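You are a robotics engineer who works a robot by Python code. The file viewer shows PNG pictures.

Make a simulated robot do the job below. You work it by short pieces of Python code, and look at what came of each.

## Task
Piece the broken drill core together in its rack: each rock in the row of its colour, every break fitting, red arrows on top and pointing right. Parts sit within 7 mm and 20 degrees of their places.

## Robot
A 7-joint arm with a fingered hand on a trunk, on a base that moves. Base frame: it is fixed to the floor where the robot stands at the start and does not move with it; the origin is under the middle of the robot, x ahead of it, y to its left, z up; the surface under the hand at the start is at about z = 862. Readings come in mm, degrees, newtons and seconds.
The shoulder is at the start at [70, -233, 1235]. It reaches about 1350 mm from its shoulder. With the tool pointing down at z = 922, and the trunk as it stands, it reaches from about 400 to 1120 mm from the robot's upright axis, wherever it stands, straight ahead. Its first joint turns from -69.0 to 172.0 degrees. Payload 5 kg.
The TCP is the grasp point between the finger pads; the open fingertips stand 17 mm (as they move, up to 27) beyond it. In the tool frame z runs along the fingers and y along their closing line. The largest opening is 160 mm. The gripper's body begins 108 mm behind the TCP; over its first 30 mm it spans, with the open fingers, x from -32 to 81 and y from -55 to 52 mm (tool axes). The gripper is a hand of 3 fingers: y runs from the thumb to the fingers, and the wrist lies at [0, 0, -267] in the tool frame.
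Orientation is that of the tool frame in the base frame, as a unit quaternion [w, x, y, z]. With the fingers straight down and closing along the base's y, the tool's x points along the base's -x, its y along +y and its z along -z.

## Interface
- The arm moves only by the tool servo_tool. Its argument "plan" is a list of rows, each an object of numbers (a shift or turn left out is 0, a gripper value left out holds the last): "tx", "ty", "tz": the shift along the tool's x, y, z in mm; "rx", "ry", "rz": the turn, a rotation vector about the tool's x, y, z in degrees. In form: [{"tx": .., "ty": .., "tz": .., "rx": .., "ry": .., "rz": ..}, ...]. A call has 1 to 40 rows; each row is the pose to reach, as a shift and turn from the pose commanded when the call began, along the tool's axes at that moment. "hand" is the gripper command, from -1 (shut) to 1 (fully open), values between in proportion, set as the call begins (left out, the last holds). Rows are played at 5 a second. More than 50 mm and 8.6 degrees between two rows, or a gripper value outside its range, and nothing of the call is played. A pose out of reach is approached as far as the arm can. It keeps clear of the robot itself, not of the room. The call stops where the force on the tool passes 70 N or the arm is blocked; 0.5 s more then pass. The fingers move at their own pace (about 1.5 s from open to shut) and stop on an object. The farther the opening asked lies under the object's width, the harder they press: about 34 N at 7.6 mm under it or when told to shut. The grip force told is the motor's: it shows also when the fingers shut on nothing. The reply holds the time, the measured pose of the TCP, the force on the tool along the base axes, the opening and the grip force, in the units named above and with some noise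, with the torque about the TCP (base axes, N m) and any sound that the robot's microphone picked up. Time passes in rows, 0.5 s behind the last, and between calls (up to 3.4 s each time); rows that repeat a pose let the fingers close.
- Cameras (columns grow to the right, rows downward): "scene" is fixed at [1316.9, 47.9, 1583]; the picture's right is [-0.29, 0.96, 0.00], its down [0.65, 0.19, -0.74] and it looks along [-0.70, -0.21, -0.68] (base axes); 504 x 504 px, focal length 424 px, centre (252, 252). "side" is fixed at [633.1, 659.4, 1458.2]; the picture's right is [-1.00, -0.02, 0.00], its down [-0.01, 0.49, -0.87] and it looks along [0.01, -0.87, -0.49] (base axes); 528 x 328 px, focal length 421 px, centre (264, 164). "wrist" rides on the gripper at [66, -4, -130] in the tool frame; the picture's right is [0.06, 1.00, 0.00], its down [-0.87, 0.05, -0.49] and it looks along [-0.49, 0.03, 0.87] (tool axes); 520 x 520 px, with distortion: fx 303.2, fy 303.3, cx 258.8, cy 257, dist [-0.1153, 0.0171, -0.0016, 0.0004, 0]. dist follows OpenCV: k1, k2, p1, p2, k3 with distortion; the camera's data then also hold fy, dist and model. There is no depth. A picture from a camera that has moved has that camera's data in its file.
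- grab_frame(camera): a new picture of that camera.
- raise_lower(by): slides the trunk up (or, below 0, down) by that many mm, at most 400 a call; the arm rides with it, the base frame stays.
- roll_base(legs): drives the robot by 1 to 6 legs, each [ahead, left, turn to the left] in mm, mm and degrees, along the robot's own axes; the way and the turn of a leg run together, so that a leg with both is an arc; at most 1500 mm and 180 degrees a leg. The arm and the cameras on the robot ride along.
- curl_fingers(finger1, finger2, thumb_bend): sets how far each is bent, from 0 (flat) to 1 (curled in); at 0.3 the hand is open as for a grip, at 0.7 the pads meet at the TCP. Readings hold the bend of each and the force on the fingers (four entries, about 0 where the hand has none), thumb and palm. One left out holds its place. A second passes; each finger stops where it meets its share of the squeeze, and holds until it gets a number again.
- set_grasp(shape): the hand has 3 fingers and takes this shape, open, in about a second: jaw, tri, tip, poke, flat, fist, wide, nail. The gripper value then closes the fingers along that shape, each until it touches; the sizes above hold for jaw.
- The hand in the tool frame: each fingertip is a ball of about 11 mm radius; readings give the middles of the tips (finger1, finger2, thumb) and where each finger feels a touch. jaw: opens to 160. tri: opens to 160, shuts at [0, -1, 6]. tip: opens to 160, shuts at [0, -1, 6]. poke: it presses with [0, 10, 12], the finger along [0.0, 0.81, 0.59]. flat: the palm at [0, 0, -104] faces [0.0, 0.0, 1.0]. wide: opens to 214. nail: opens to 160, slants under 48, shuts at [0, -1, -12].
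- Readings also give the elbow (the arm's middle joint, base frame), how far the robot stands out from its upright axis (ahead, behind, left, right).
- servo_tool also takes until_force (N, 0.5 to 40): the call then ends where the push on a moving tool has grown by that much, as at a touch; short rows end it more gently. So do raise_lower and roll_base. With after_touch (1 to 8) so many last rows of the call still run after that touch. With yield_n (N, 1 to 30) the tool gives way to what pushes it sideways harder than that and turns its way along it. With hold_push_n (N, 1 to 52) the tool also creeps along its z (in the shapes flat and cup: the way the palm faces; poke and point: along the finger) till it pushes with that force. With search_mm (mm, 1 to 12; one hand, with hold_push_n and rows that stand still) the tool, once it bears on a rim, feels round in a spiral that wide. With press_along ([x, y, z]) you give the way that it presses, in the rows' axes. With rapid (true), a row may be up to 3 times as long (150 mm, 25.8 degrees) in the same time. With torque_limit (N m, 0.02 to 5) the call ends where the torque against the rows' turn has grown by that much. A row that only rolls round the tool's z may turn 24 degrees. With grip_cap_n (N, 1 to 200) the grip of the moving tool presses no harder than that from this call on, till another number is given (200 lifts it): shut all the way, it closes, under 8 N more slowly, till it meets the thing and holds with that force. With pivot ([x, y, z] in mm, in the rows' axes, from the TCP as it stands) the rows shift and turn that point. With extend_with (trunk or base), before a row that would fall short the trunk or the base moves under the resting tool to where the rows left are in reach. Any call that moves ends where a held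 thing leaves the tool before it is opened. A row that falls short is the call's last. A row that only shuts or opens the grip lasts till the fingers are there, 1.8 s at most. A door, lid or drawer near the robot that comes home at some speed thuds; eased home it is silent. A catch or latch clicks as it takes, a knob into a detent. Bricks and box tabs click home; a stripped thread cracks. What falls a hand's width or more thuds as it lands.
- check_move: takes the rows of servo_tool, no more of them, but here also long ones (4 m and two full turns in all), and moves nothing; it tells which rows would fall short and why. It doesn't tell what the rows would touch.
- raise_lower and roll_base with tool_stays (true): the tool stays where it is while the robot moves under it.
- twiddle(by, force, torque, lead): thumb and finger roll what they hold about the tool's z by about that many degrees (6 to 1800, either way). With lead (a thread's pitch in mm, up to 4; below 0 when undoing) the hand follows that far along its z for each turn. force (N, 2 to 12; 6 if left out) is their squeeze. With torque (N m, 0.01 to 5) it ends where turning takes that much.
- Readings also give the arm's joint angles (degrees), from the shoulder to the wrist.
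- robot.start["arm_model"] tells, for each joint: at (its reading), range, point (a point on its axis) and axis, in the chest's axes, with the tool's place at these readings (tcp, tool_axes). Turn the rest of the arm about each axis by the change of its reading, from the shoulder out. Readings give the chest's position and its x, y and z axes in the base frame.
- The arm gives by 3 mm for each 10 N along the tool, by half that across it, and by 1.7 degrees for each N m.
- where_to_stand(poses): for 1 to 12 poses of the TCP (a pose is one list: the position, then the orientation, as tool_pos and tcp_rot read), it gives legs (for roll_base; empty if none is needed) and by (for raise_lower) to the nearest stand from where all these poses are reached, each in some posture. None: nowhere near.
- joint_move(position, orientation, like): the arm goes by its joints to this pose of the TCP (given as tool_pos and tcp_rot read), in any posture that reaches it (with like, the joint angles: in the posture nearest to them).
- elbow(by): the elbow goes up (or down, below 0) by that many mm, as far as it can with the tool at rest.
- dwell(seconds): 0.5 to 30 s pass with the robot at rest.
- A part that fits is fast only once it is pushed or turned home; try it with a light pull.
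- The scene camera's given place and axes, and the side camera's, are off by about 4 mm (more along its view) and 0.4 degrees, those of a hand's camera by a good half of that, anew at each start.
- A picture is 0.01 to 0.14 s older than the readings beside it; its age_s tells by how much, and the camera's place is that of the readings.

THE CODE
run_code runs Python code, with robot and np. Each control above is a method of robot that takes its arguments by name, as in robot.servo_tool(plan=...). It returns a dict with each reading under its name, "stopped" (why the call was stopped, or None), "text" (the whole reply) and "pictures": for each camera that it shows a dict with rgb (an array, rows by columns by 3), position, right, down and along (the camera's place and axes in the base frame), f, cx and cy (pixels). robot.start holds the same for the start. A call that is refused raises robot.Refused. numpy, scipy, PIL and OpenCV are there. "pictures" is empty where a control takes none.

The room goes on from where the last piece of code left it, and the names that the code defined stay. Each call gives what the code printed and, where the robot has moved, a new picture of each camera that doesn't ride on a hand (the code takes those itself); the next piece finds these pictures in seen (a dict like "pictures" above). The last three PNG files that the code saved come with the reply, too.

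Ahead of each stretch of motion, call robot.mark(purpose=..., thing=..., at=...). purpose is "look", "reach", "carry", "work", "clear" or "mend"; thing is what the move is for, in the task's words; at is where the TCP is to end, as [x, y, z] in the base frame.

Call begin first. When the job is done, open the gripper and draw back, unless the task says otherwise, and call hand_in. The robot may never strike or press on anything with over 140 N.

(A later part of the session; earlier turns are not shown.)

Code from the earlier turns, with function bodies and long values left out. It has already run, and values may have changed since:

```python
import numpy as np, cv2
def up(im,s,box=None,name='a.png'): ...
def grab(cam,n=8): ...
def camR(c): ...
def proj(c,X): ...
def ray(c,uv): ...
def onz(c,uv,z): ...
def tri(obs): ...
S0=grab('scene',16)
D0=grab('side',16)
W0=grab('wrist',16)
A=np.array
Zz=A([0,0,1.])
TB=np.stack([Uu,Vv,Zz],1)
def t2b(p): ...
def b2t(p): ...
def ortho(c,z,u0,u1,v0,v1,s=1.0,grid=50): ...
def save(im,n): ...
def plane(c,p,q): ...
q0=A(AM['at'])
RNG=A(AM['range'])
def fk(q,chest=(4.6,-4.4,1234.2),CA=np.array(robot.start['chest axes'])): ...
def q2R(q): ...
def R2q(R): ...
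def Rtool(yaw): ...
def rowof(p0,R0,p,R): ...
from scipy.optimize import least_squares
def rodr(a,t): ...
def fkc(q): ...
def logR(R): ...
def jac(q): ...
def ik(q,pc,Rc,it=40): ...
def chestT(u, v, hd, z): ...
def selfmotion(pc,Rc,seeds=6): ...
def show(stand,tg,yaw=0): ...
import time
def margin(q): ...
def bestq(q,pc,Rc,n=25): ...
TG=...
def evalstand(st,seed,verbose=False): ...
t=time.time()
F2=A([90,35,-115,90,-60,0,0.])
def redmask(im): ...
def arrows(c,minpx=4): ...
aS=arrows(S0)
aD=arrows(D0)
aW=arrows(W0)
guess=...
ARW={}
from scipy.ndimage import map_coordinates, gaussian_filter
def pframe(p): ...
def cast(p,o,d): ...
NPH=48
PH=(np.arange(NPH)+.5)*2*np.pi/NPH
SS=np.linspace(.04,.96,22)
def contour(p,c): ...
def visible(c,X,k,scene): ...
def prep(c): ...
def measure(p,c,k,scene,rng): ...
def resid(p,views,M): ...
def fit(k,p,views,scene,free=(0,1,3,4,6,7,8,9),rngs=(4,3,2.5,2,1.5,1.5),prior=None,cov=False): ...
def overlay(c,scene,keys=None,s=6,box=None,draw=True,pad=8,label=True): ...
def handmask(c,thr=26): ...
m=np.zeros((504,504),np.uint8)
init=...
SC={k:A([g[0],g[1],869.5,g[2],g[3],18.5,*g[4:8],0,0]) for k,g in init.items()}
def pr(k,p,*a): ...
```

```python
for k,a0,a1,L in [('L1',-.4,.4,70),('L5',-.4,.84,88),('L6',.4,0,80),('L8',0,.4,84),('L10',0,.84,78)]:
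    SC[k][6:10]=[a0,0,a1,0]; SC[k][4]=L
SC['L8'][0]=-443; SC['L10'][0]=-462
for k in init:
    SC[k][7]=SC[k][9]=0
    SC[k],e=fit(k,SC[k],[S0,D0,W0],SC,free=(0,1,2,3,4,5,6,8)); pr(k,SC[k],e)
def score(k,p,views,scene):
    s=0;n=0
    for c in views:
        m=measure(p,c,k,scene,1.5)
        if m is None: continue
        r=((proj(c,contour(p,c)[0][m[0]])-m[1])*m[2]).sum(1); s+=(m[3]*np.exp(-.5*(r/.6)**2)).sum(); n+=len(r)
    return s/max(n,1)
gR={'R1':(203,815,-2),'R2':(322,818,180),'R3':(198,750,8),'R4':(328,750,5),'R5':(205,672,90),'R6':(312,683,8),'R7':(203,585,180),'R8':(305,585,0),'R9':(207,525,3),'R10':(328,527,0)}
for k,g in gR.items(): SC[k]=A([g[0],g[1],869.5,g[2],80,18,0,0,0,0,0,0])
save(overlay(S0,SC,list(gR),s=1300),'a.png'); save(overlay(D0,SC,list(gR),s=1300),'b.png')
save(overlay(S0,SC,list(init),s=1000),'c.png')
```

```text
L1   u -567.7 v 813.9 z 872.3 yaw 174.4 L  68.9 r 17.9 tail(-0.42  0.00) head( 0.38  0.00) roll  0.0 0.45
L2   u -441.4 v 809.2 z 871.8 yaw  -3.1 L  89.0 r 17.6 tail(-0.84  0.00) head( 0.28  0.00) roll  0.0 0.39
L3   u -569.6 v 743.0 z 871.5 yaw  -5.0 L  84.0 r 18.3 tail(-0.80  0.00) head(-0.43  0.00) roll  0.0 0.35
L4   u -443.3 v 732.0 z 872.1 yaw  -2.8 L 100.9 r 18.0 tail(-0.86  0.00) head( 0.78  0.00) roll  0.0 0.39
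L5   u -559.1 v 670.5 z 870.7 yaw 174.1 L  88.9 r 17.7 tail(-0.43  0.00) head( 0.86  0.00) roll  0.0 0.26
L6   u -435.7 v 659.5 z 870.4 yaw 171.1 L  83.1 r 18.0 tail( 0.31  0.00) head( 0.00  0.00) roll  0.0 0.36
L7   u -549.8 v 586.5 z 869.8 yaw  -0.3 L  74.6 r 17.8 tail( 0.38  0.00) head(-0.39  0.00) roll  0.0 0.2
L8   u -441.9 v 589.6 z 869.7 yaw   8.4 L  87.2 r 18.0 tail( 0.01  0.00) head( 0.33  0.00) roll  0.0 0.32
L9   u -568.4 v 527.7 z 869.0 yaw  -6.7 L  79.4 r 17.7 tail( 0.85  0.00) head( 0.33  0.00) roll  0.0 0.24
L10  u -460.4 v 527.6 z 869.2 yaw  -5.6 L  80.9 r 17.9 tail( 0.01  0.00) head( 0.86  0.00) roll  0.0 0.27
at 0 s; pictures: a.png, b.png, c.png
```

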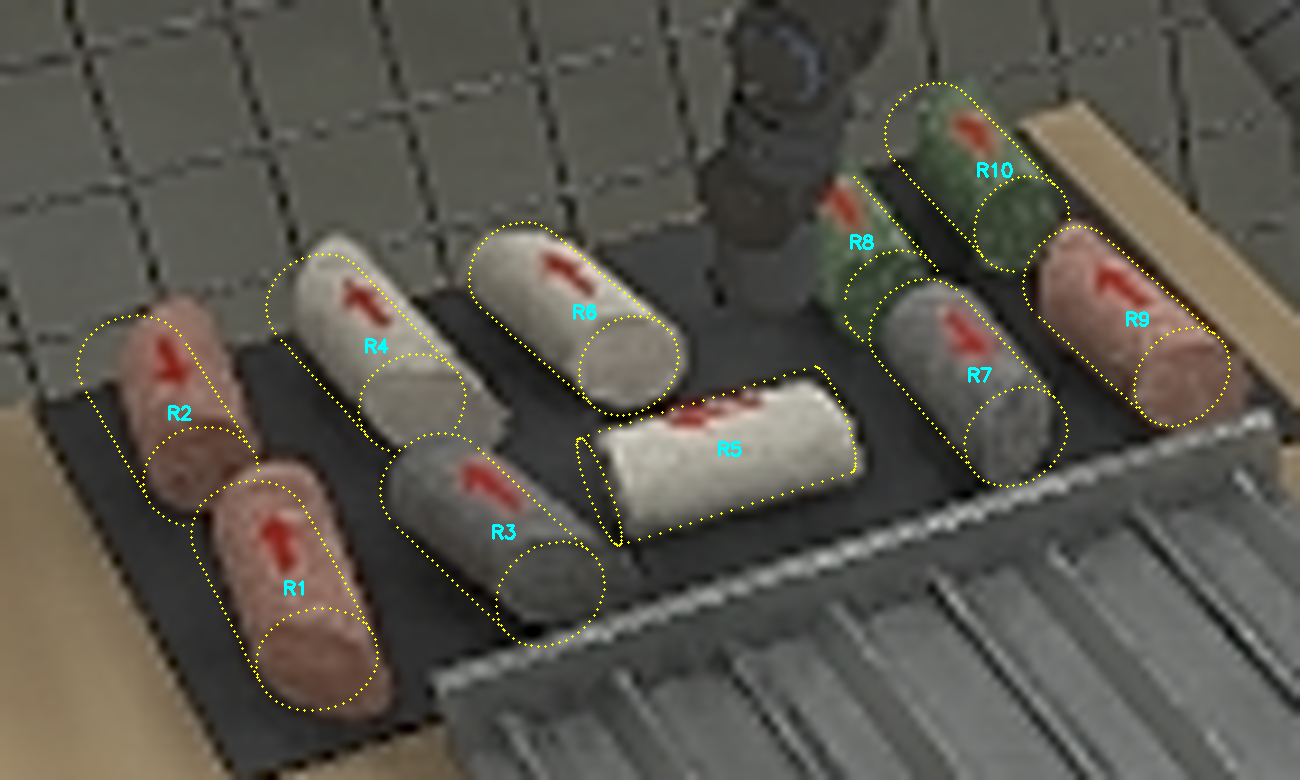

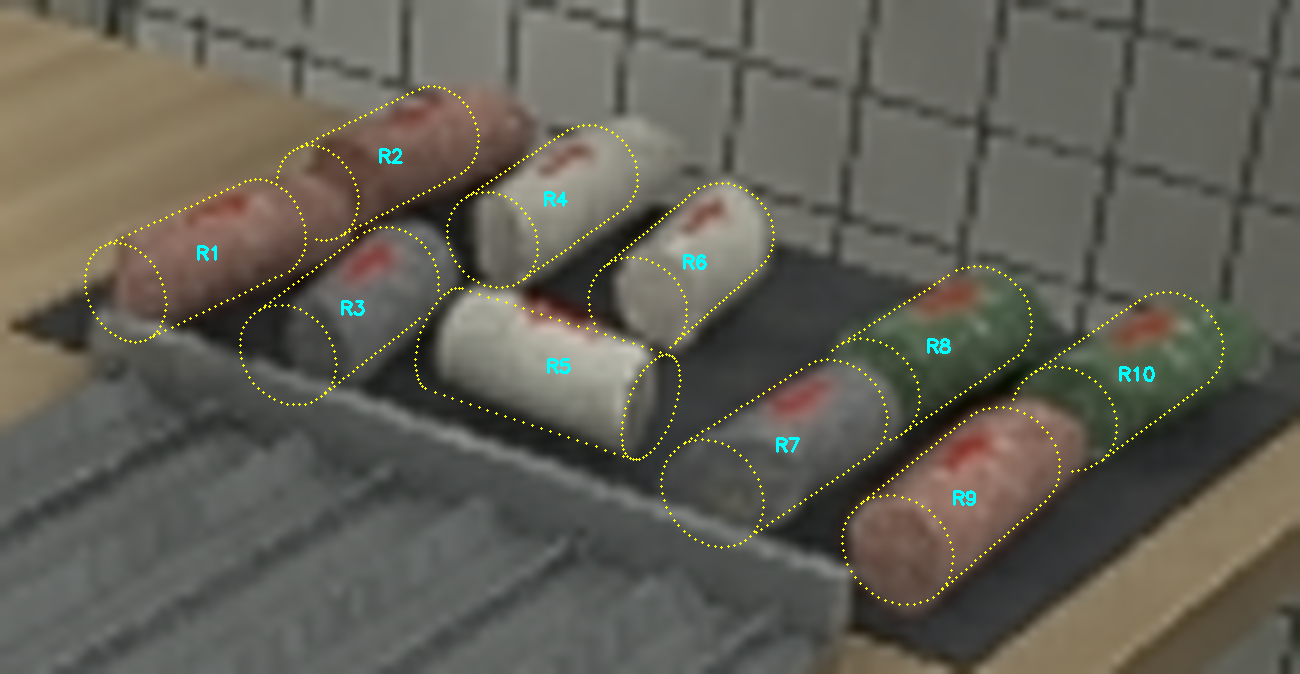

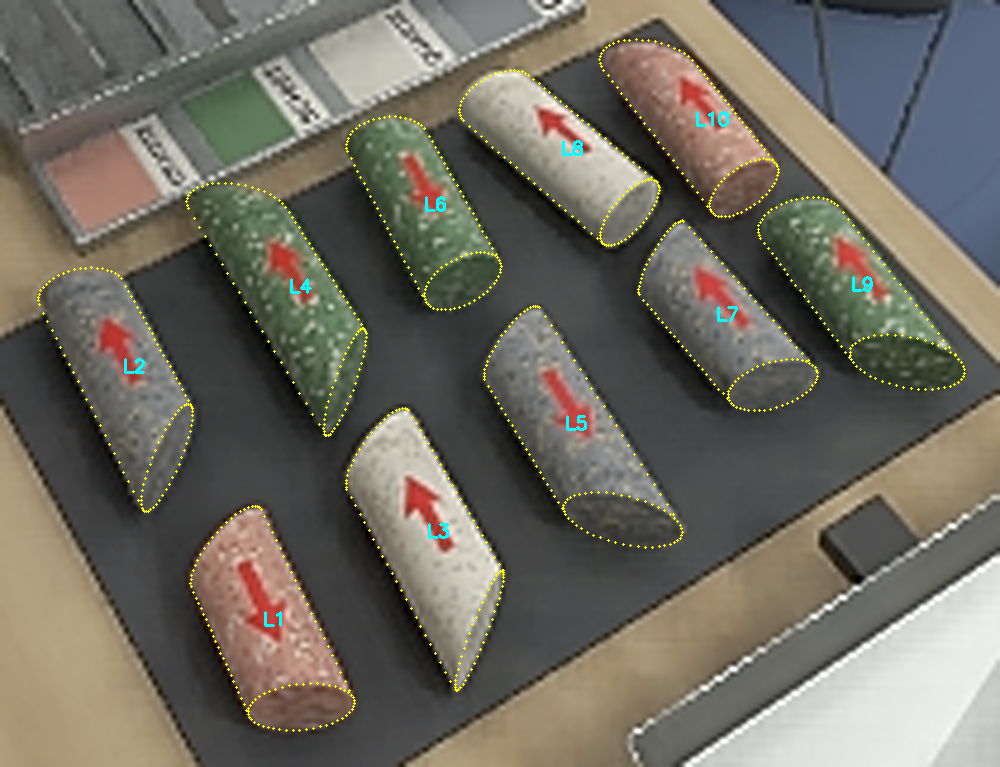

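```python
TY=[-.84,-.364,0,.364,.84]
gR={'R1':(210,812,-4),'R2':(335,812,174),'R3':(208,745,8),'R4':(338,746,2),'R5':(207,668,92),'R6':(316,680,8),'R7':(210,586,178),'R8':(315,585,-3),'R9':(210,525,3),'R10':(335,525,-3)}
for k,g in gR.items(): SC[k]=A([g[0],g[1],869.5,g[2],80,18,0,0,0,0,0,0])
t=time.time()
for rep in range(2):
  for k,g in gR.items():
    res=[]
    for a0 in TY:
        for a1 in TY:
            if a0==a1: continue
            p=SC[k].copy(); p[6]=a0;p[8]=a1
            p,e=fit(k,p,[S0,D0],SC,free=(0,1,2,3,4),rngs=(3,2,1.5)); res.append((score(k,p,[S0,D0],SC),p))
    res.sort(key=lambda x:-x[0]); SC[k]=res[0][1]
    if rep: pr(k,SC[k],[(round(s,2),p[6],p[8]) for s,p in res[:3]])
print(time.time()-t)
save(overlay(S0,SC,list(gR),s=1300),'a.png'); save(overlay(D0,SC,list(gR),s=1300),'b.png')
```

```text
R1   u  206.6 v 810.7 z 867.4 yaw  -7.2 L  93.6 r 18.0 tail( 0.84  0.00) head(-0.36  0.00) roll  0.0 [[ 0.51  0.84 -0.36]
 [ 0.51  0.84 -0.84]
 [ 0.48  0.84  0.  ]]
R2   u  329.3 v 810.4 z 867.5 yaw 173.8 L  72.2 r 18.0 tail(-0.84  0.00) head( 0.00  0.00) roll  0.0 [[ 0.5  -0.84  0.  ]
 [ 0.48 -0.84 -0.36]
 [ 0.48 -0.84  0.36]]
R3   u  204.7 v 745.9 z 869.0 yaw  11.8 L  79.6 r 18.0 tail( 0.84  0.00) head(-0.36  0.00) roll  0.0 [[ 0.56  0.84 -0.36]
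 [ 0.54  0.84  0.  ]
 [ 0.53  0.36 -0.36]]
R4   u  327.4 v 745.0 z 870.0 yaw   4.7 L  86.9 r 18.0 tail( 0.84  0.00) head(-0.84  0.00) roll  0.0 [[ 0.57  0.84 -0.84]
 [ 0.54  0.84 -0.36]
 [ 0.52  0.   -0.84]]
R5   u  206.9 v 668.3 z 868.8 yaw  83.5 L  65.3 r 18.0 tail(-0.36  0.00) head( 0.36  0.00) roll  0.0 [[ 0.56 -0.36  0.36]
 [ 0.56 -0.36  0.  ]
 [ 0.55 -0.36  0.84]]
R6   u  315.1 v 680.8 z 868.8 yaw   8.7 L  72.7 r 18.0 tail( 0.36  0.00) head( 0.84  0.00) roll  0.0 [[0.61 0.36 0.84]
 [0.6  0.36 0.  ]
 [0.58 0.   0.36]]
R7   u  204.9 v 582.3 z 869.6 yaw 179.6 L  73.5 r 18.0 tail(-0.36  0.00) head(-0.84  0.00) roll  0.0 [[ 0.62 -0.36 -0.84]
 [ 0.59  0.   -0.84]
 [ 0.57  0.36 -0.84]]
R8   u  307.5 v 584.5 z 870.1 yaw  -4.8 L  94.6 r 18.0 tail( 0.84  0.00) head(-0.84  0.00) roll  0.0 [[ 0.53  0.84 -0.84]
 [ 0.53  0.36 -0.84]
 [ 0.52 -0.36 -0.84]]
R9   u  206.0 v 524.7 z 869.3 yaw   4.4 L  87.1 r 18.0 tail( 0.36  0.00) head(-0.84  0.00) roll  0.0 [[ 0.62  0.36 -0.84]
 [ 0.58  0.36 -0.36]
 [ 0.58  0.   -0.84]]
R10  u  320.9 v 526.1 z 869.2 yaw  -2.8 L  59.0 r 18.0 tail(-0.36  0.00) head( 0.00  0.00) roll  0.0 [[ 0.49 -0.36  0.  ]
 [ 0.49 -0.36 -0.84]
 [ 0.48 -0.36  0.36]]
62.56328630447388
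at 0 s; pictures: a.png, b.png
```

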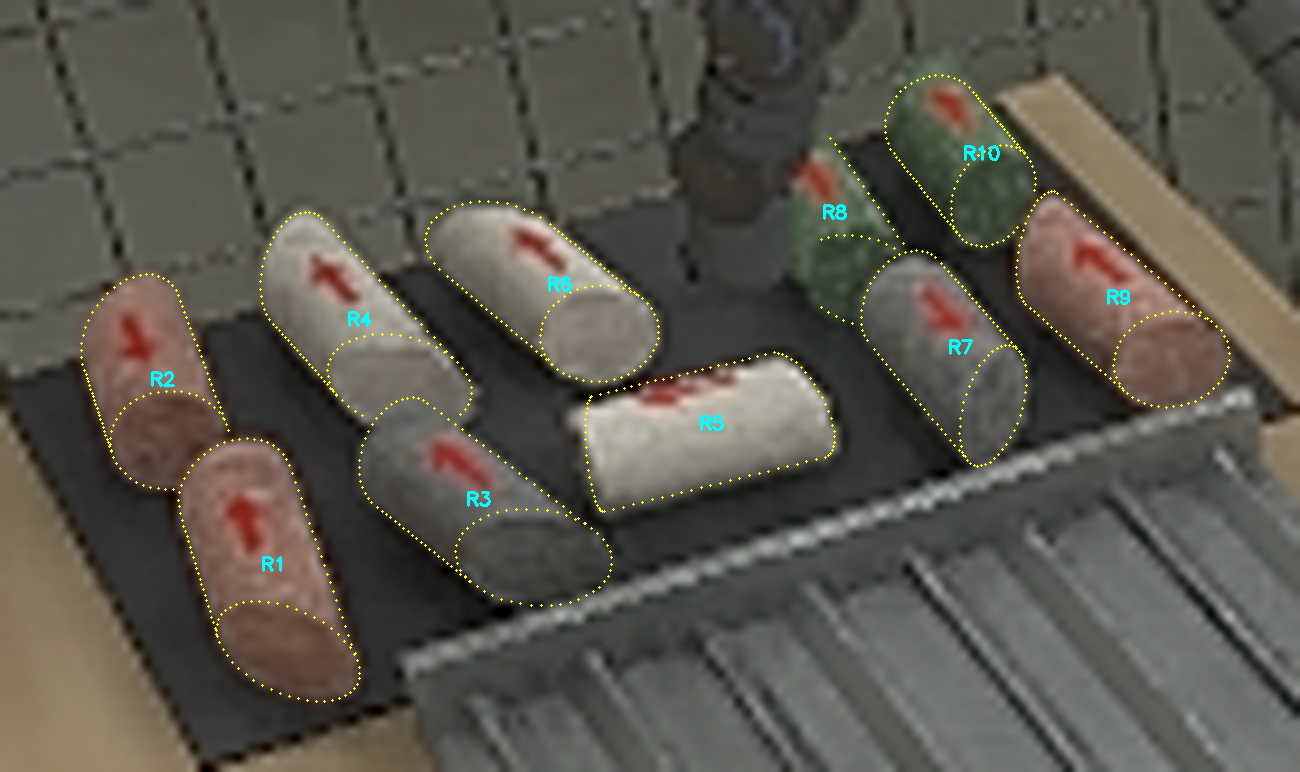

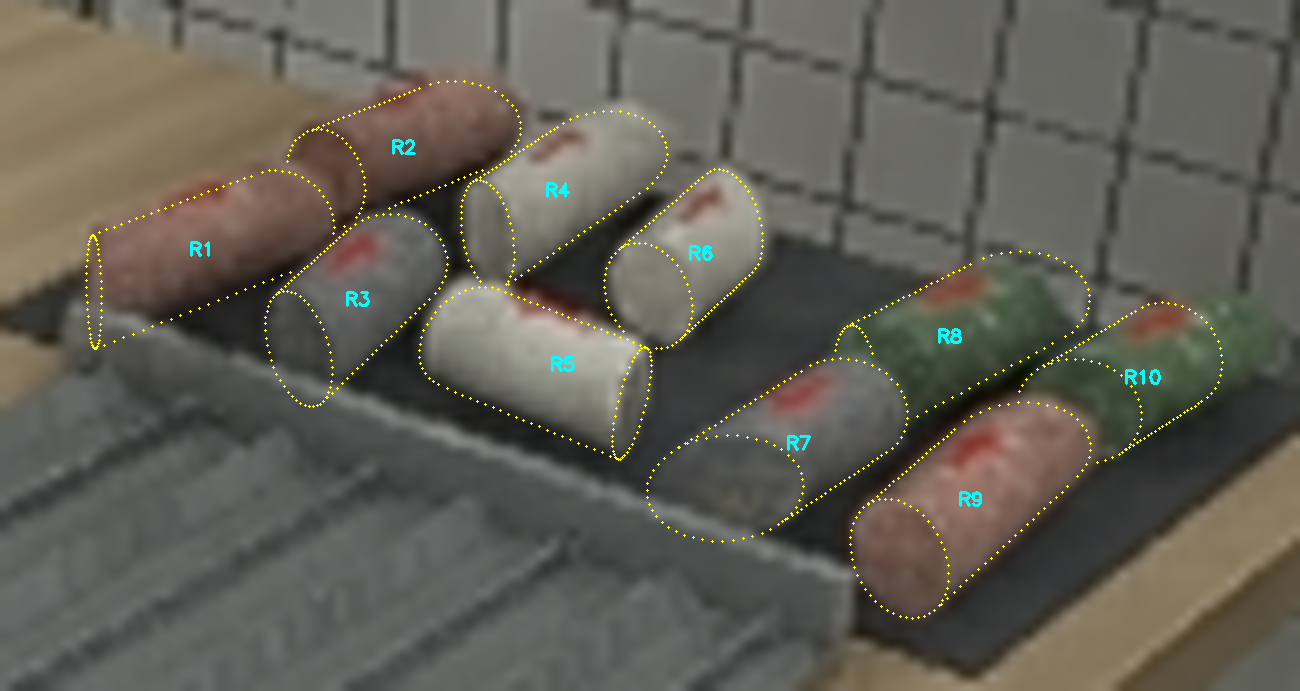

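```python
ST=(-480,-10,-38)
im=cv2.resize(S0['rgb'],None,fx=2,fy=2,interpolation=cv2.INTER_CUBIC)
for cen,col in (((0,0),(0,255,0)),(ST[:2],(255,255,0))):
    for a in np.linspace(0,2*np.pi,80):
        q=proj(S0,t2b([cen[0]+280*np.cos(a),cen[1]+280*np.sin(a),0]))*2; cv2.circle(im,(int(q[0]),int(q[1])),2,col,-1)
save(im,'a.png')
c,C=chestT(*ST,1234.2); p,R,pts,_=fkc(q0); print('after roll',b2t(C@p+c).round(),b2t(C@pts[3]+c).round())
c2,_=chestT(*ST,1520)
q=q0.copy()
for dz in np.linspace(0,286,30): q,ok=ik(q,p-A([0,0,dz]),R)
print('after raise (min norm)',q.round(),b2t(C@fkc(q)[2][3]+c2).round())
for qa,nm in ((q,'stay'),(q0,'ride')):
  for tg in [(-440,560,1000),(-400,600,1100),(-200,650,1100),(150,600,1080),(200,700,1080)]:
    qb,m=bestq(F2,C.T@(t2b(tg)-c2),C.T@Rtool(0)); pa=fkc(qa)[0]; pb=fkc(qb)[0]; dev=[];eu=[];zz=[]
    for s in np.linspace(0,1,21):
        pp,RR,pts,_=fkc(qa+(qb-qa)*s); d=pb-pa; t=np.clip((pp-pa)@d/(d@d),0,1); dev.append(np.linalg.norm(pp-pa-t*d)); eu.append(b2t(C@pts[3]+c2)[0]); zz.append(pp[2]+1520)
    print(nm,tg,qb.round(),round(m),'dev',round(max(dev)),'elbow u',round(max(eu)),'minz',round(min(zz)))
```

```text
after roll [-209.  624. 1132.] [  61.  306. 1642.]
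after raise (min norm) [-51. 142.  27. 124. -45.   7.  73.] [  55.  464. 1787.]
stay (-440, 560, 1000) [  98.   25. -124.  122.  -60.   -9.    6.] 22 dev 288 elbow u 307 minz 969
stay (-400, 600, 1100) [ 109.   29. -125.  123.  -60.    1.    2.] 21 dev 278 elbow u 308 minz 1037
stay (-200, 650, 1100) [ 111.   50. -128.  119.  -65.    2.  -22.] 19 dev 338 elbow u 308 minz 1026
stay (150, 600, 1080) [ 120.   81. -136.  105.  -74.    1.  -64.] 10 dev 219 elbow u 311 minz 1039
stay (200, 700, 1080) [ 114.   71. -134.   88.  -69.    8.  -71.] 13 dev 229 elbow u 310 minz 1000
ride (-440, 560, 1000) [  98.   25. -124.  122.  -60.   -9.    6.] 22 dev 279 elbow u 307 minz 1000
ride (-400, 600, 1100) [ 109.   29. -125.  123.  -60.    1.    2.] 21 dev 258 elbow u 308 minz 1096
ride (-200, 650, 1100) [ 111.   50. -128.  119.  -65.    2.  -22.] 19 dev 286 elbow u 309 minz 1084
ride (150, 600, 1080) [ 120.   81. -136.  105.  -74.    1.  -64.] 10 dev 269 elbow u 311 minz 1071
ride (200, 700, 1080) [ 114.   71. -134.   88.  -69.    8.  -71.] 13 dev 261 elbow u 310 minz 1050
at 0 s; pictures: a.png
```

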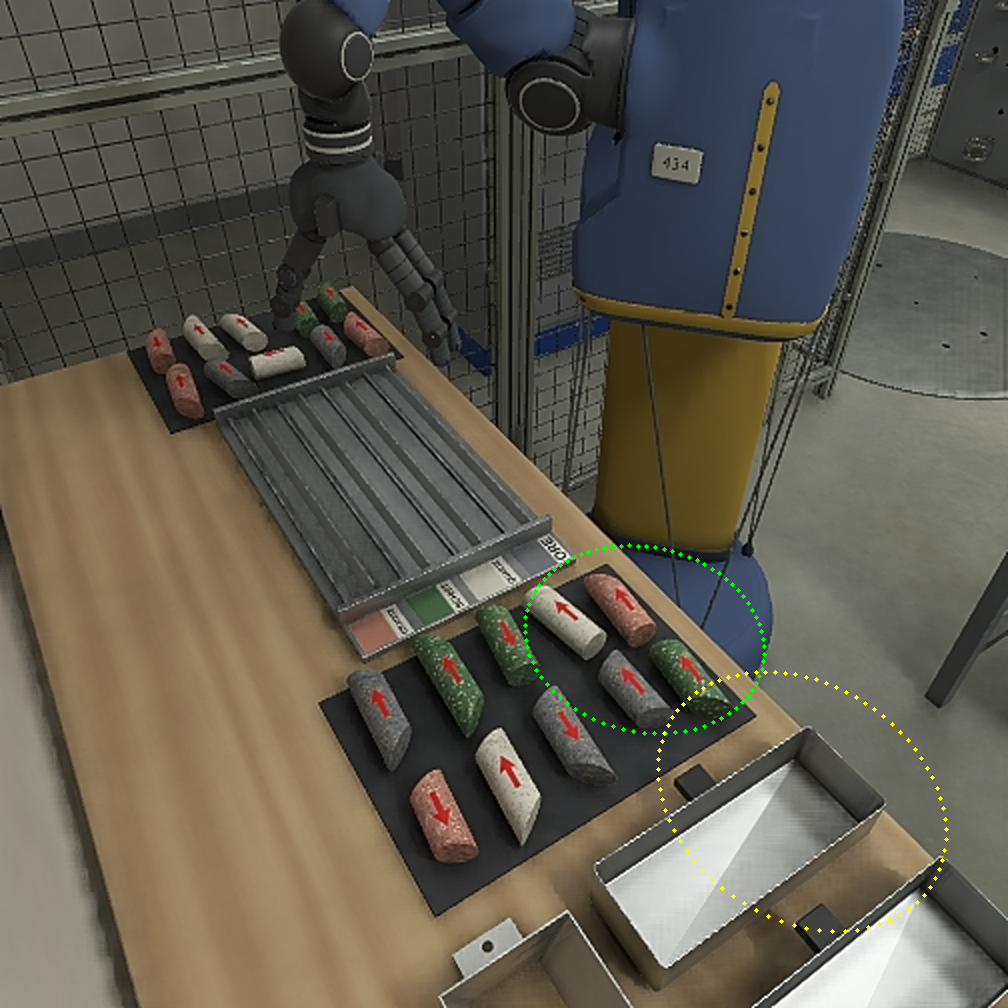

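```python
VIEWS={'W0':W0}
LOG=[]
def st(r,short=True):
    global cur
    cur=r; LOG.append({k:v for k,v in r.items() if k!='pictures'})
    R=q2R(r['tcp_rot']); x=b2t(R[:,0]); 
    print('t%.1f'%r['time_s'],'stop:',r['stopped'],'tcp',b2t(r['tool_pos']).round(1),'yaw %.1f tilt %.1f'%(np.degrees(np.arctan2(x[1],x[0])),np.degrees(np.arccos(-R[2,2]))),'F',b2t(r['ft_force']).round(1),'w',r['width'],'g',r['grasp_force'],'q',np.round(r['joint angles']).astype(int).tolist(),'el',b2t(r['elbow']).round().astype(int).tolist())
    return r
D=t2b([ST[0],ST[1],0])[:2]; h=np.radians(ST[2])/2
al=rodr(Zz,-h)[:2,:2]@D*h/np.sin(h); print(al)
robot.mark(purpose='reach',thing='drill core pieces (stand before the rack)',at=t2b([-209,624,1128]).tolist())
r=st(robot.roll_base(legs=[[float(al[0]),float(al[1]),ST[2]]])); print(r['text'])
VIEWS['W1']=grab('wrist',12); up(VIEWS['W1']['rgb'],2,name='a.png')
```

```text
[175.30012069 456.51737018]
t3.3 stop: None tcp [-196.2  625.5 1125.7] yaw -87.4 tilt 0.1 F [-1.   0.1 -0.2] w 160.0 g 0.1 q [-24, 142, 31, 123, -57, 35, 69] el [70, 303, 1637]
time_s: 3.3
tool_pos: [599.9, -264.4, 1125.7]
tcp_rot: [0.0, 0.331, 0.944, 0.001]
ft_force: [0.7, 0.7, -0.2]
torque: [-0.04, -0.02, 0.01]
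width: 160.0
grasp_force: 0.1
shape: jaw
bend: [0.3, 0.3, 0.3]
finger forces: [0.0, 0.0, 0.0, 0.0, 0.1, 0.0]
fingertips: [[14.6, 89.9, 6.3], [-14.9, 90.2, 6.6], [-0.1, -91.2, 4.9]]
joint angles: [-24.2, 142.5, 31.1, 122.6, -57.3, 35.0, 68.9]
elbow: [181.6, -252.1, 1637.2]
trunk travel left (down, up): [-625.0, 315.0]
robot x, y, heading: [304.5, 368.6, -38.6]
stands out: [684.0, 280.0, 280.0, 663.0]
chest position: [308.6, 359.1, 1235.0]
chest axes: [[0.7805, -0.6252, -0.0033], [0.6252, 0.7804, 0.0038], [0.0002, -0.0051, 1.0]]
at 3 s; pictures: scene, side, a.png
```

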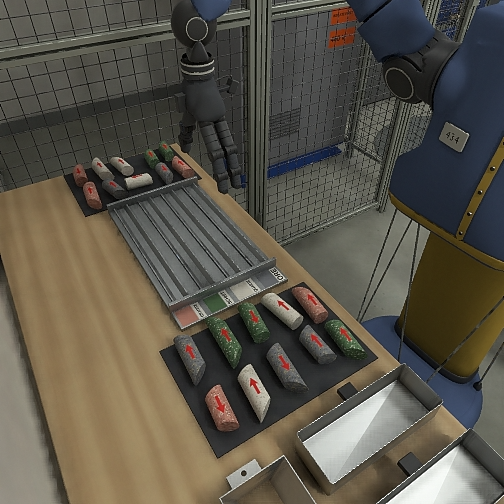

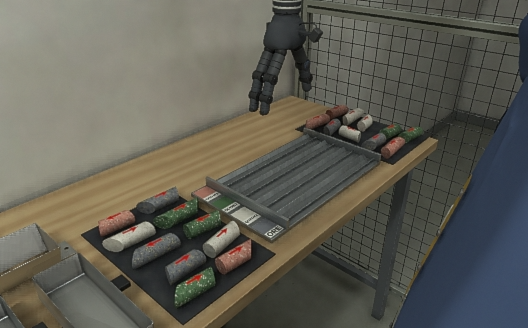

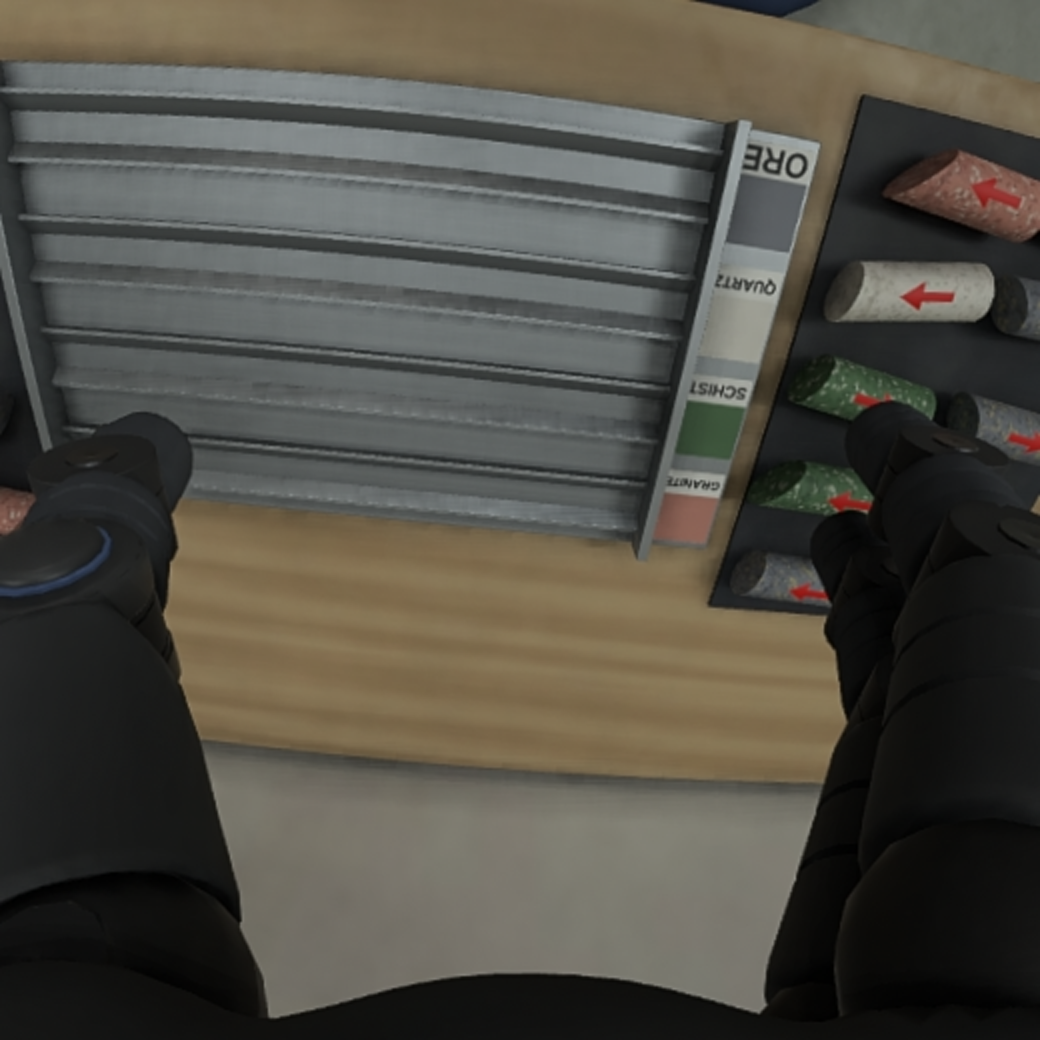

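```python
S1=grab('scene',16); D1=grab('side',16)
r=st(robot.raise_lower(by=285,tool_stays=True)); print(r['text'])
def chest(): return A(cur['chest position']),A(cur['chest axes']).T
c2,C=chest(); qa=A(cur['joint angles']); print(b2t(C@fkc(qa)[0]+c2))
res=[]
for tg in [(u,v,z) for u in (50,120,190) for v in (560,620,680) for z in (980,1040,1100)]:
    pc,Rc=C.T@(t2b(tg)-c2),C.T@Rtool(180)
    qb,m=bestq(F2+A([0,0,0,0,0,0,120]),pc,Rc)
    for k in range(8):
        pa=fkc(qa)[0]; pb=fkc(qb)[0]; dev=[];zz=[]
        for s in np.linspace(0,1,21):
            pp=fkc(qa+(qb-qa)*s)[0]; d=pb-pa; t=np.clip((pp-pa)@d/(d@d),0,1); dev.append(np.linalg.norm(pp-pa-t*d)); zz.append(pp[2]-min(pa[2],pb[2]))
        if margin(qb)>4: res.append((round(max(dev)),round(min(zz)),tg,qb.round(),round(margin(qb))))
        nn=np.linalg.svd(jac(qb)[3])[2][-1]; qb,ok=ik(qb+nn*np.sign(nn[2])*6,pc,Rc)
res.sort(key=lambda x:x[0])
for x in res[:25]: print(x)
```

```text
t8.0 stop: None tcp [-195.2  625.5 1123.9] yaw -87.4 tilt 0.1 F [-0.  -0.3 -0.4] w 160.0 g 0.1 q [-50, 142, 27, 124, -45, 7, 72] el [65, 460, 1783]
time_s: 8.0
tool_pos: [599.2, -265.1, 1123.9]
tcp_rot: [0.0, 0.331, 0.944, 0.001]
ft_force: [-0.2, 0.2, -0.4]
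torque: [-0.03, 0.01, 0.0]
width: 160.0
grasp_force: 0.1
shape: jaw
bend: [0.3, 0.3, 0.3]
finger forces: [0.0, 0.0, 0.1, 0.1, 0.0, 0.0]
fingertips: [[14.6, 89.9, 6.3], [-14.9, 90.2, 6.6], [-0.1, -91.2, 4.9]]
joint angles: [-50.5, 142.4, 27.0, 124.5, -44.7, 7.1, 72.4]
elbow: [303.3, -352.2, 1783.1]
trunk travel left (down, up): [-910.0, 30.0]
robot x, y, heading: [304.3, 368.4, -38.6]
stands out: [677.0, 280.0, 280.0, 667.0]
chest position: [309.7, 356.5, 1518.5]
chest axes: [[0.7804, -0.6252, -0.0041], [0.6252, 0.7804, 0.0042], [0.0005, -0.0058, 1.0]]
[-198.56979397  622.38772679 1127.05050434]
(206, -59, (190, 620, 1100), array([ 123.,   79., -137.,  100.,  -75.,    3.,  111.]), 9)
(206, -53, (190, 620, 1100), array([ 120.,   80., -132.,  100.,  -76.,    3.,  111.]), 8)
(206, -46, (190, 620, 1100), array([ 116.,   81., -127.,  100.,  -78.,    2.,  111.]), 6)
(206, -37, (190, 620, 1100), array([ 108.,   81., -118.,  100.,  -79.,    1.,  110.]), 5)
(207, -41, (190, 620, 1100), array([ 112.,   81., -123.,  100.,  -78.,    1.,  111.]), 6)
(211, -30, (120, 560, 1100), array([ 116.,   84., -126.,  113.,  -80.,   -2.,  121.]), 4)
(213, -34, (120, 560, 1100), array([ 120.,   84., -130.,  114.,  -79.,   -1.,  121.]), 5)
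(214, -43, (120, 560, 1100), array([ 128.,   83., -139.,  114.,  -78.,   -1.,  121.]), 6)
(214, -38, (120, 560, 1100), array([ 124.,   84., -135.,  114.,  -79.,   -1.,  121.]), 5)
(215, -61, (120, 620, 1100), array([ 122.,   76., -136.,  107.,  -74.,    2.,  120.]), 10)
(216, -55, (120, 620, 1100), array([ 118.,   77., -131.,  107.,  -75.,    2.,  120.]), 9)
(216, -49, (120, 620, 1100), array([ 115.,   78., -127.,  107.,  -76.,    1.,  120.]), 8)
(216, -34, (120, 620, 1100), array([ 104.,   79., -113.,  106.,  -80.,   -0.,  119.]), 4)
(217, -44, (120, 620, 1100), array([ 111.,   78., -122.,  106.,  -78.,    1.,  120.]), 6)
(217, -39, (120, 620, 1100), array([ 107.,   79., -118.,  106.,  -79.,    0.,  119.]), 5)
(219, -28, (50, 560, 1100), array([ 107.,   81., -117.,  119.,  -80.,   -3.,  130.]), 4)
(220, -45, (50, 560, 1100), array([ 122.,   79., -135.,  119.,  -75.,   -1.,  131.]), 9)
(220, -32, (50, 560, 1100), array([ 111.,   80., -121.,  119.,  -79.,   -2.,  130.]), 5)
(220, -80, (190, 680, 1100), array([ 117.,   73., -133.,   93.,  -72.,    7.,  111.]), 12)
(221, -40, (50, 560, 1100), array([ 118.,   79., -130.,  119.,  -77.,   -2.,  130.]), 7)
(221, -36, (50, 560, 1100), array([ 115.,   80., -126.,  119.,  -78.,   -2.,  130.]), 6)
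(222, -73, (190, 680, 1100), array([ 114.,   74., -129.,   93.,  -74.,    6.,  110.]), 10)
(223, -66, (190, 680, 1100), array([ 111.,   74., -124.,   92.,  -76.,    5.,  110.]), 8)
(223, -52, (190, 680, 1100), array([ 104.,   75., -115.,   92.,  -78.,    3.,  109.]), 6)
(223, -46, (190, 680, 1100), array([ 100.,   76., -110.,   92.,  -79.,    2.,  108.]), 5)
at 8 s; pictures: scene, side
```

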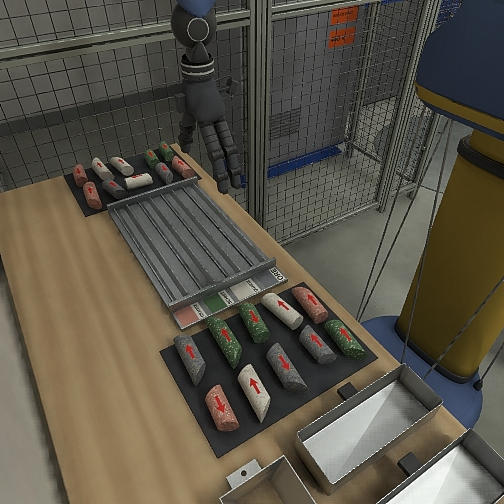

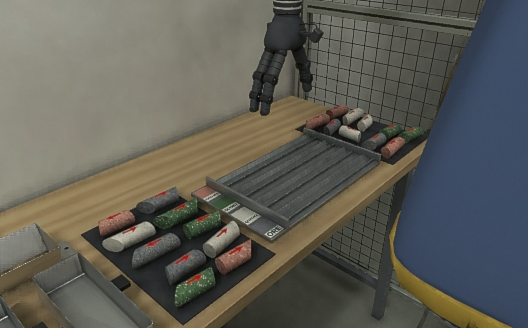

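```python
tg=(110,610,1070)
qb,m=bestq(F2+A([0,0,0,0,0,0,120]),C.T@(t2b(tg)-c2),C.T@Rtool(180)); print(qb.round(),m)
pa=[(b2t(C@fkc(qa+(qb-qa)*s)[0]+c2).round(),b2t(C@fkc(qa+(qb-qa)*s)[2][5]+c2).round()) for s in np.linspace(0,1,9)]
for x in pa: print(x)
robot.mark(purpose='reach',thing='first ore piece',at=t2b(tg).tolist())
try:
    r=st(robot.joint_move(position=t2b(tg).tolist(),orientation=R2q(Rtool(180)),like=qb.tolist())); print(r['text'])
    VIEWS['W2']=grab('wrist',12); up(VIEWS['W2']['rgb'],2,name='a.png')
except robot.Refused as e: print('refused',e)
```

```text
[ 116.   77. -132.  108.  -72.    0.  121.] 11.980030166712055
(array([-199.,  622., 1127.]), array([-199.,  622., 1394.]))
(array([  14.,  640., 1216.]), array([ -24.,  607., 1478.]))
(array([ 169.,  583., 1253.]), array([ 120.,  540., 1512.]))
(array([ 247.,  512., 1221.]), array([ 212.,  469., 1482.]))
(array([ 250.,  474., 1147.]), array([ 246.,  434., 1411.]))
(array([ 202.,  481., 1074.]), array([ 230.,  449., 1337.]))
(array([ 139.,  518., 1032.]), array([ 185.,  498., 1294.]))
(array([ 100.,  565., 1030.]), array([ 137.,  558., 1294.]))
(array([ 110.,  610., 1070.]), array([ 110.,  610., 1337.]))
t21.9 stop: None tcp [ 110.   611.1 1070.1] yaw -179.8 tilt 0.3 F [-0.3 -0.9  0.3] w 160.0 g 0.0 q [86, 80, -96, 108, -80, -4, 120] el [289, 233, 1507]
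time_s: 21.9
tool_pos: [387.4, -485.3, 1070.1]
tcp_rot: [-0.001, 0.91, 0.415, 0.002]
ft_force: [-0.5, 0.8, 0.3]
torque: [0.01, -0.02, -0.05]
width: 160.0
grasp_force: 0.0
shape: jaw
bend: [0.3, 0.3, 0.3]
finger forces: [0.1, 0.0, 0.0, 0.0, 0.0, 0.0]
fingertips: [[14.6, 89.9, 6.3], [-14.9, 90.2, 6.6], [-0.1, -91.2, 4.9]]
joint angles: [85.9, 79.8, -96.0, 108.0, -80.5, -3.9, 120.2]
elbow: [-15.0, -371.1, 1506.9]
trunk travel left (down, up): [-910.0, 30.0]
robot x, y, heading: [304.3, 368.4, -38.6]
stands out: [696.0, 280.0, 280.0, 871.0]
chest position: [305.7, 356.0, 1520.3]
chest axes: [[0.7805, -0.6252, -0.0029], [0.6252, 0.7804, 0.0062], [-0.0016, -0.0066, 1.0]]
at 22 s; pictures: scene, side, a.png
```

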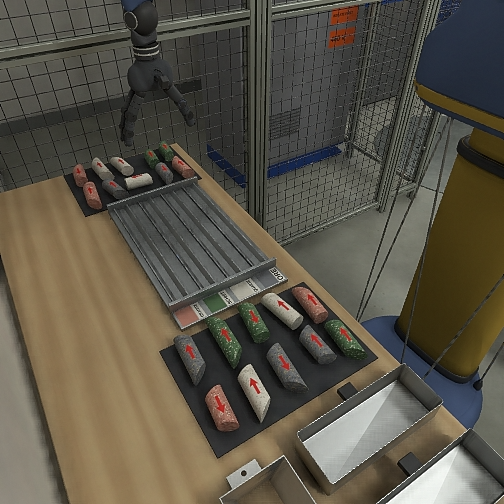

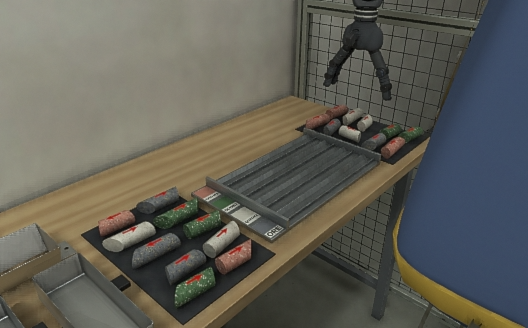

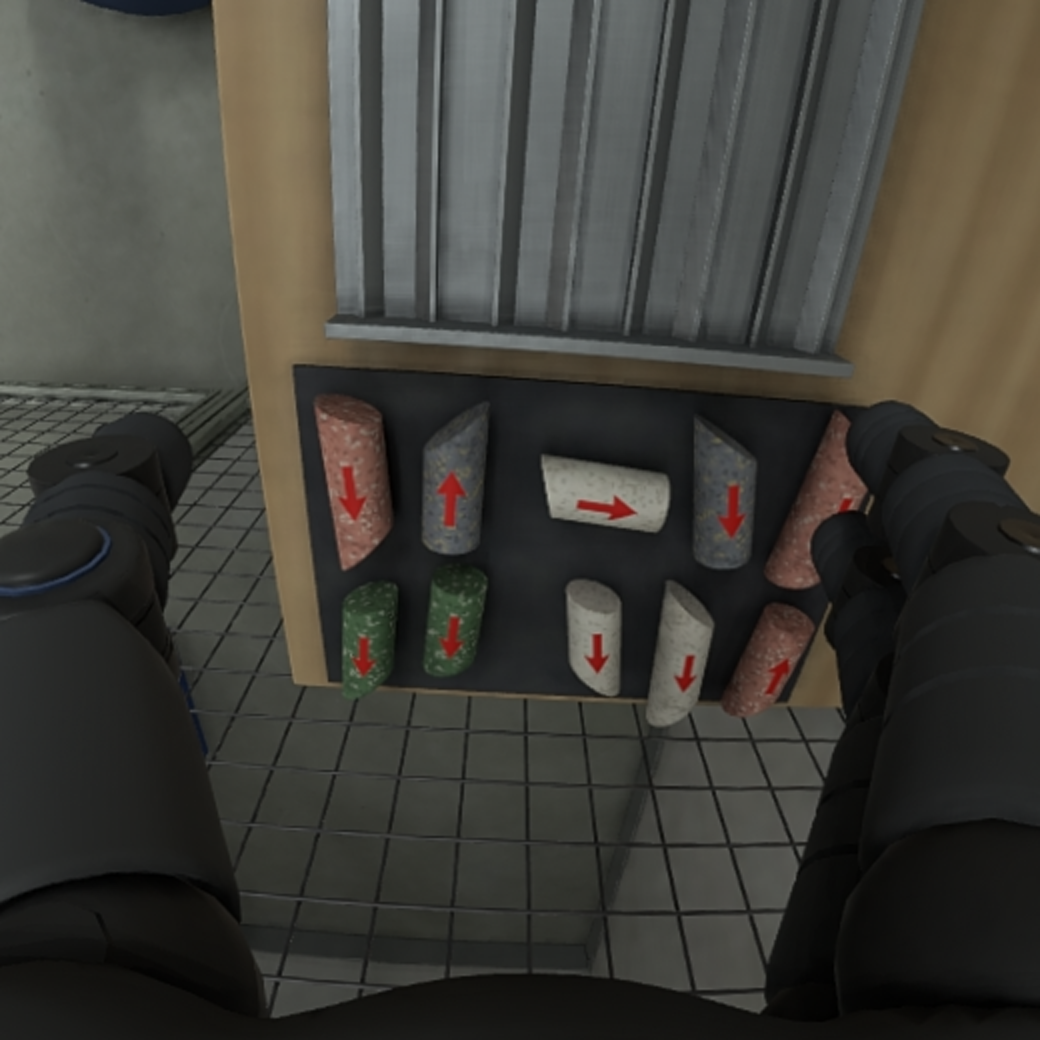

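```python
W1=VIEWS['W1']; W2=VIEWS['W2']; S2=grab('scene',16); D2=grab('side',16)
def openmask():
    m=np.zeros((520,520),np.uint8)
    cv2.fillPoly(m,[A([(419,215),(430,197),(455,197),(520,228),(520,520),(378,520),(410,350),(402,265),(412,252),(428,250)])],1)
    cv2.fillPoly(m,[A([(0,255),(10,225),(45,210),(70,201),(92,210),(100,235),(90,310),(125,440),(140,520),(0,520)])],1); m[482:]=1
    return m>0
for w in (W0,W1,W2): w['mask']=openmask()
S1['mask']=np.zeros((504,504),bool); S1['mask'][:152,178:200]=True; S1['mask'][:192,200:245]=True
for k,a0,a1,L in [('R3',.84,0,76),('R5',-.364,0,66),('R7',0,-.84,73),('R8',0,-.364,70),('R10',-.364,-.84,72)]:
    SC[k][6]=a0;SC[k][8]=a1;SC[k][4]=L
SC['R10'][0]=327
for k in gR:
    SC[k],e=fit(k,SC[k],[W2],SC,free=(0,1,3,4,6,8),rngs=(6,5,4,3,2,1.5)); pr(k,SC[k],e)
save(overlay(W2,SC,list(gR),s=1400),'a.png')
save(np.vstack([ortho(W1,862,-400,200,490,830,2.2),ortho(W2,862,-200,400,490,850,2.2)]),'b.png')
```

```text
R1   u  211.5 v 813.6 z 867.4 yaw  -6.6 L  99.8 r 18.0 tail( 1.00  0.00) head(-0.33  0.00) roll  0.0 0.2
R2   u  338.2 v 813.4 z 867.5 yaw 174.4 L  76.1 r 18.0 tail(-0.91  0.00) head(-0.01  0.00) roll  0.0 0.27
R3   u  207.5 v 745.3 z 869.0 yaw  11.8 L  81.7 r 18.0 tail( 0.86  0.00) head(-0.02  0.00) roll  0.0 0.25
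R4   u  336.9 v 744.5 z 870.0 yaw   4.1 L  96.9 r 18.0 tail( 0.84  0.00) head(-0.88  0.00) roll  0.0 0.24
R5   u  209.9 v 669.7 z 868.8 yaw  83.8 L  72.0 r 18.0 tail(-0.37  0.00) head(-0.01  0.00) roll  0.0 0.3
R6   u  322.8 v 679.0 z 868.8 yaw   8.7 L  72.7 r 18.0 tail( 0.36  0.00) head( 0.79  0.00) roll  0.0 0.29
R7   u  209.5 v 577.8 z 869.6 yaw 178.5 L  76.6 r 18.0 tail( 0.01  0.00) head(-0.84  0.00) roll  0.0 0.22
R8   u  313.7 v 580.2 z 870.1 yaw  -5.7 L  71.0 r 18.0 tail(-0.01  0.00) head(-0.42  0.00) roll  0.0 0.26
R9   u  210.7 v 519.6 z 869.3 yaw   3.4 L  92.2 r 18.0 tail( 0.37  0.00) head(-0.84  0.00) roll  0.0 0.34
R10  u  328.9 v 519.5 z 869.2 yaw  -5.9 L  60.5 r 18.0 tail(-0.32  0.00) head( 0.22  0.00) roll  0.0 0.31
at 22 s; pictures: a.png, b.png
```

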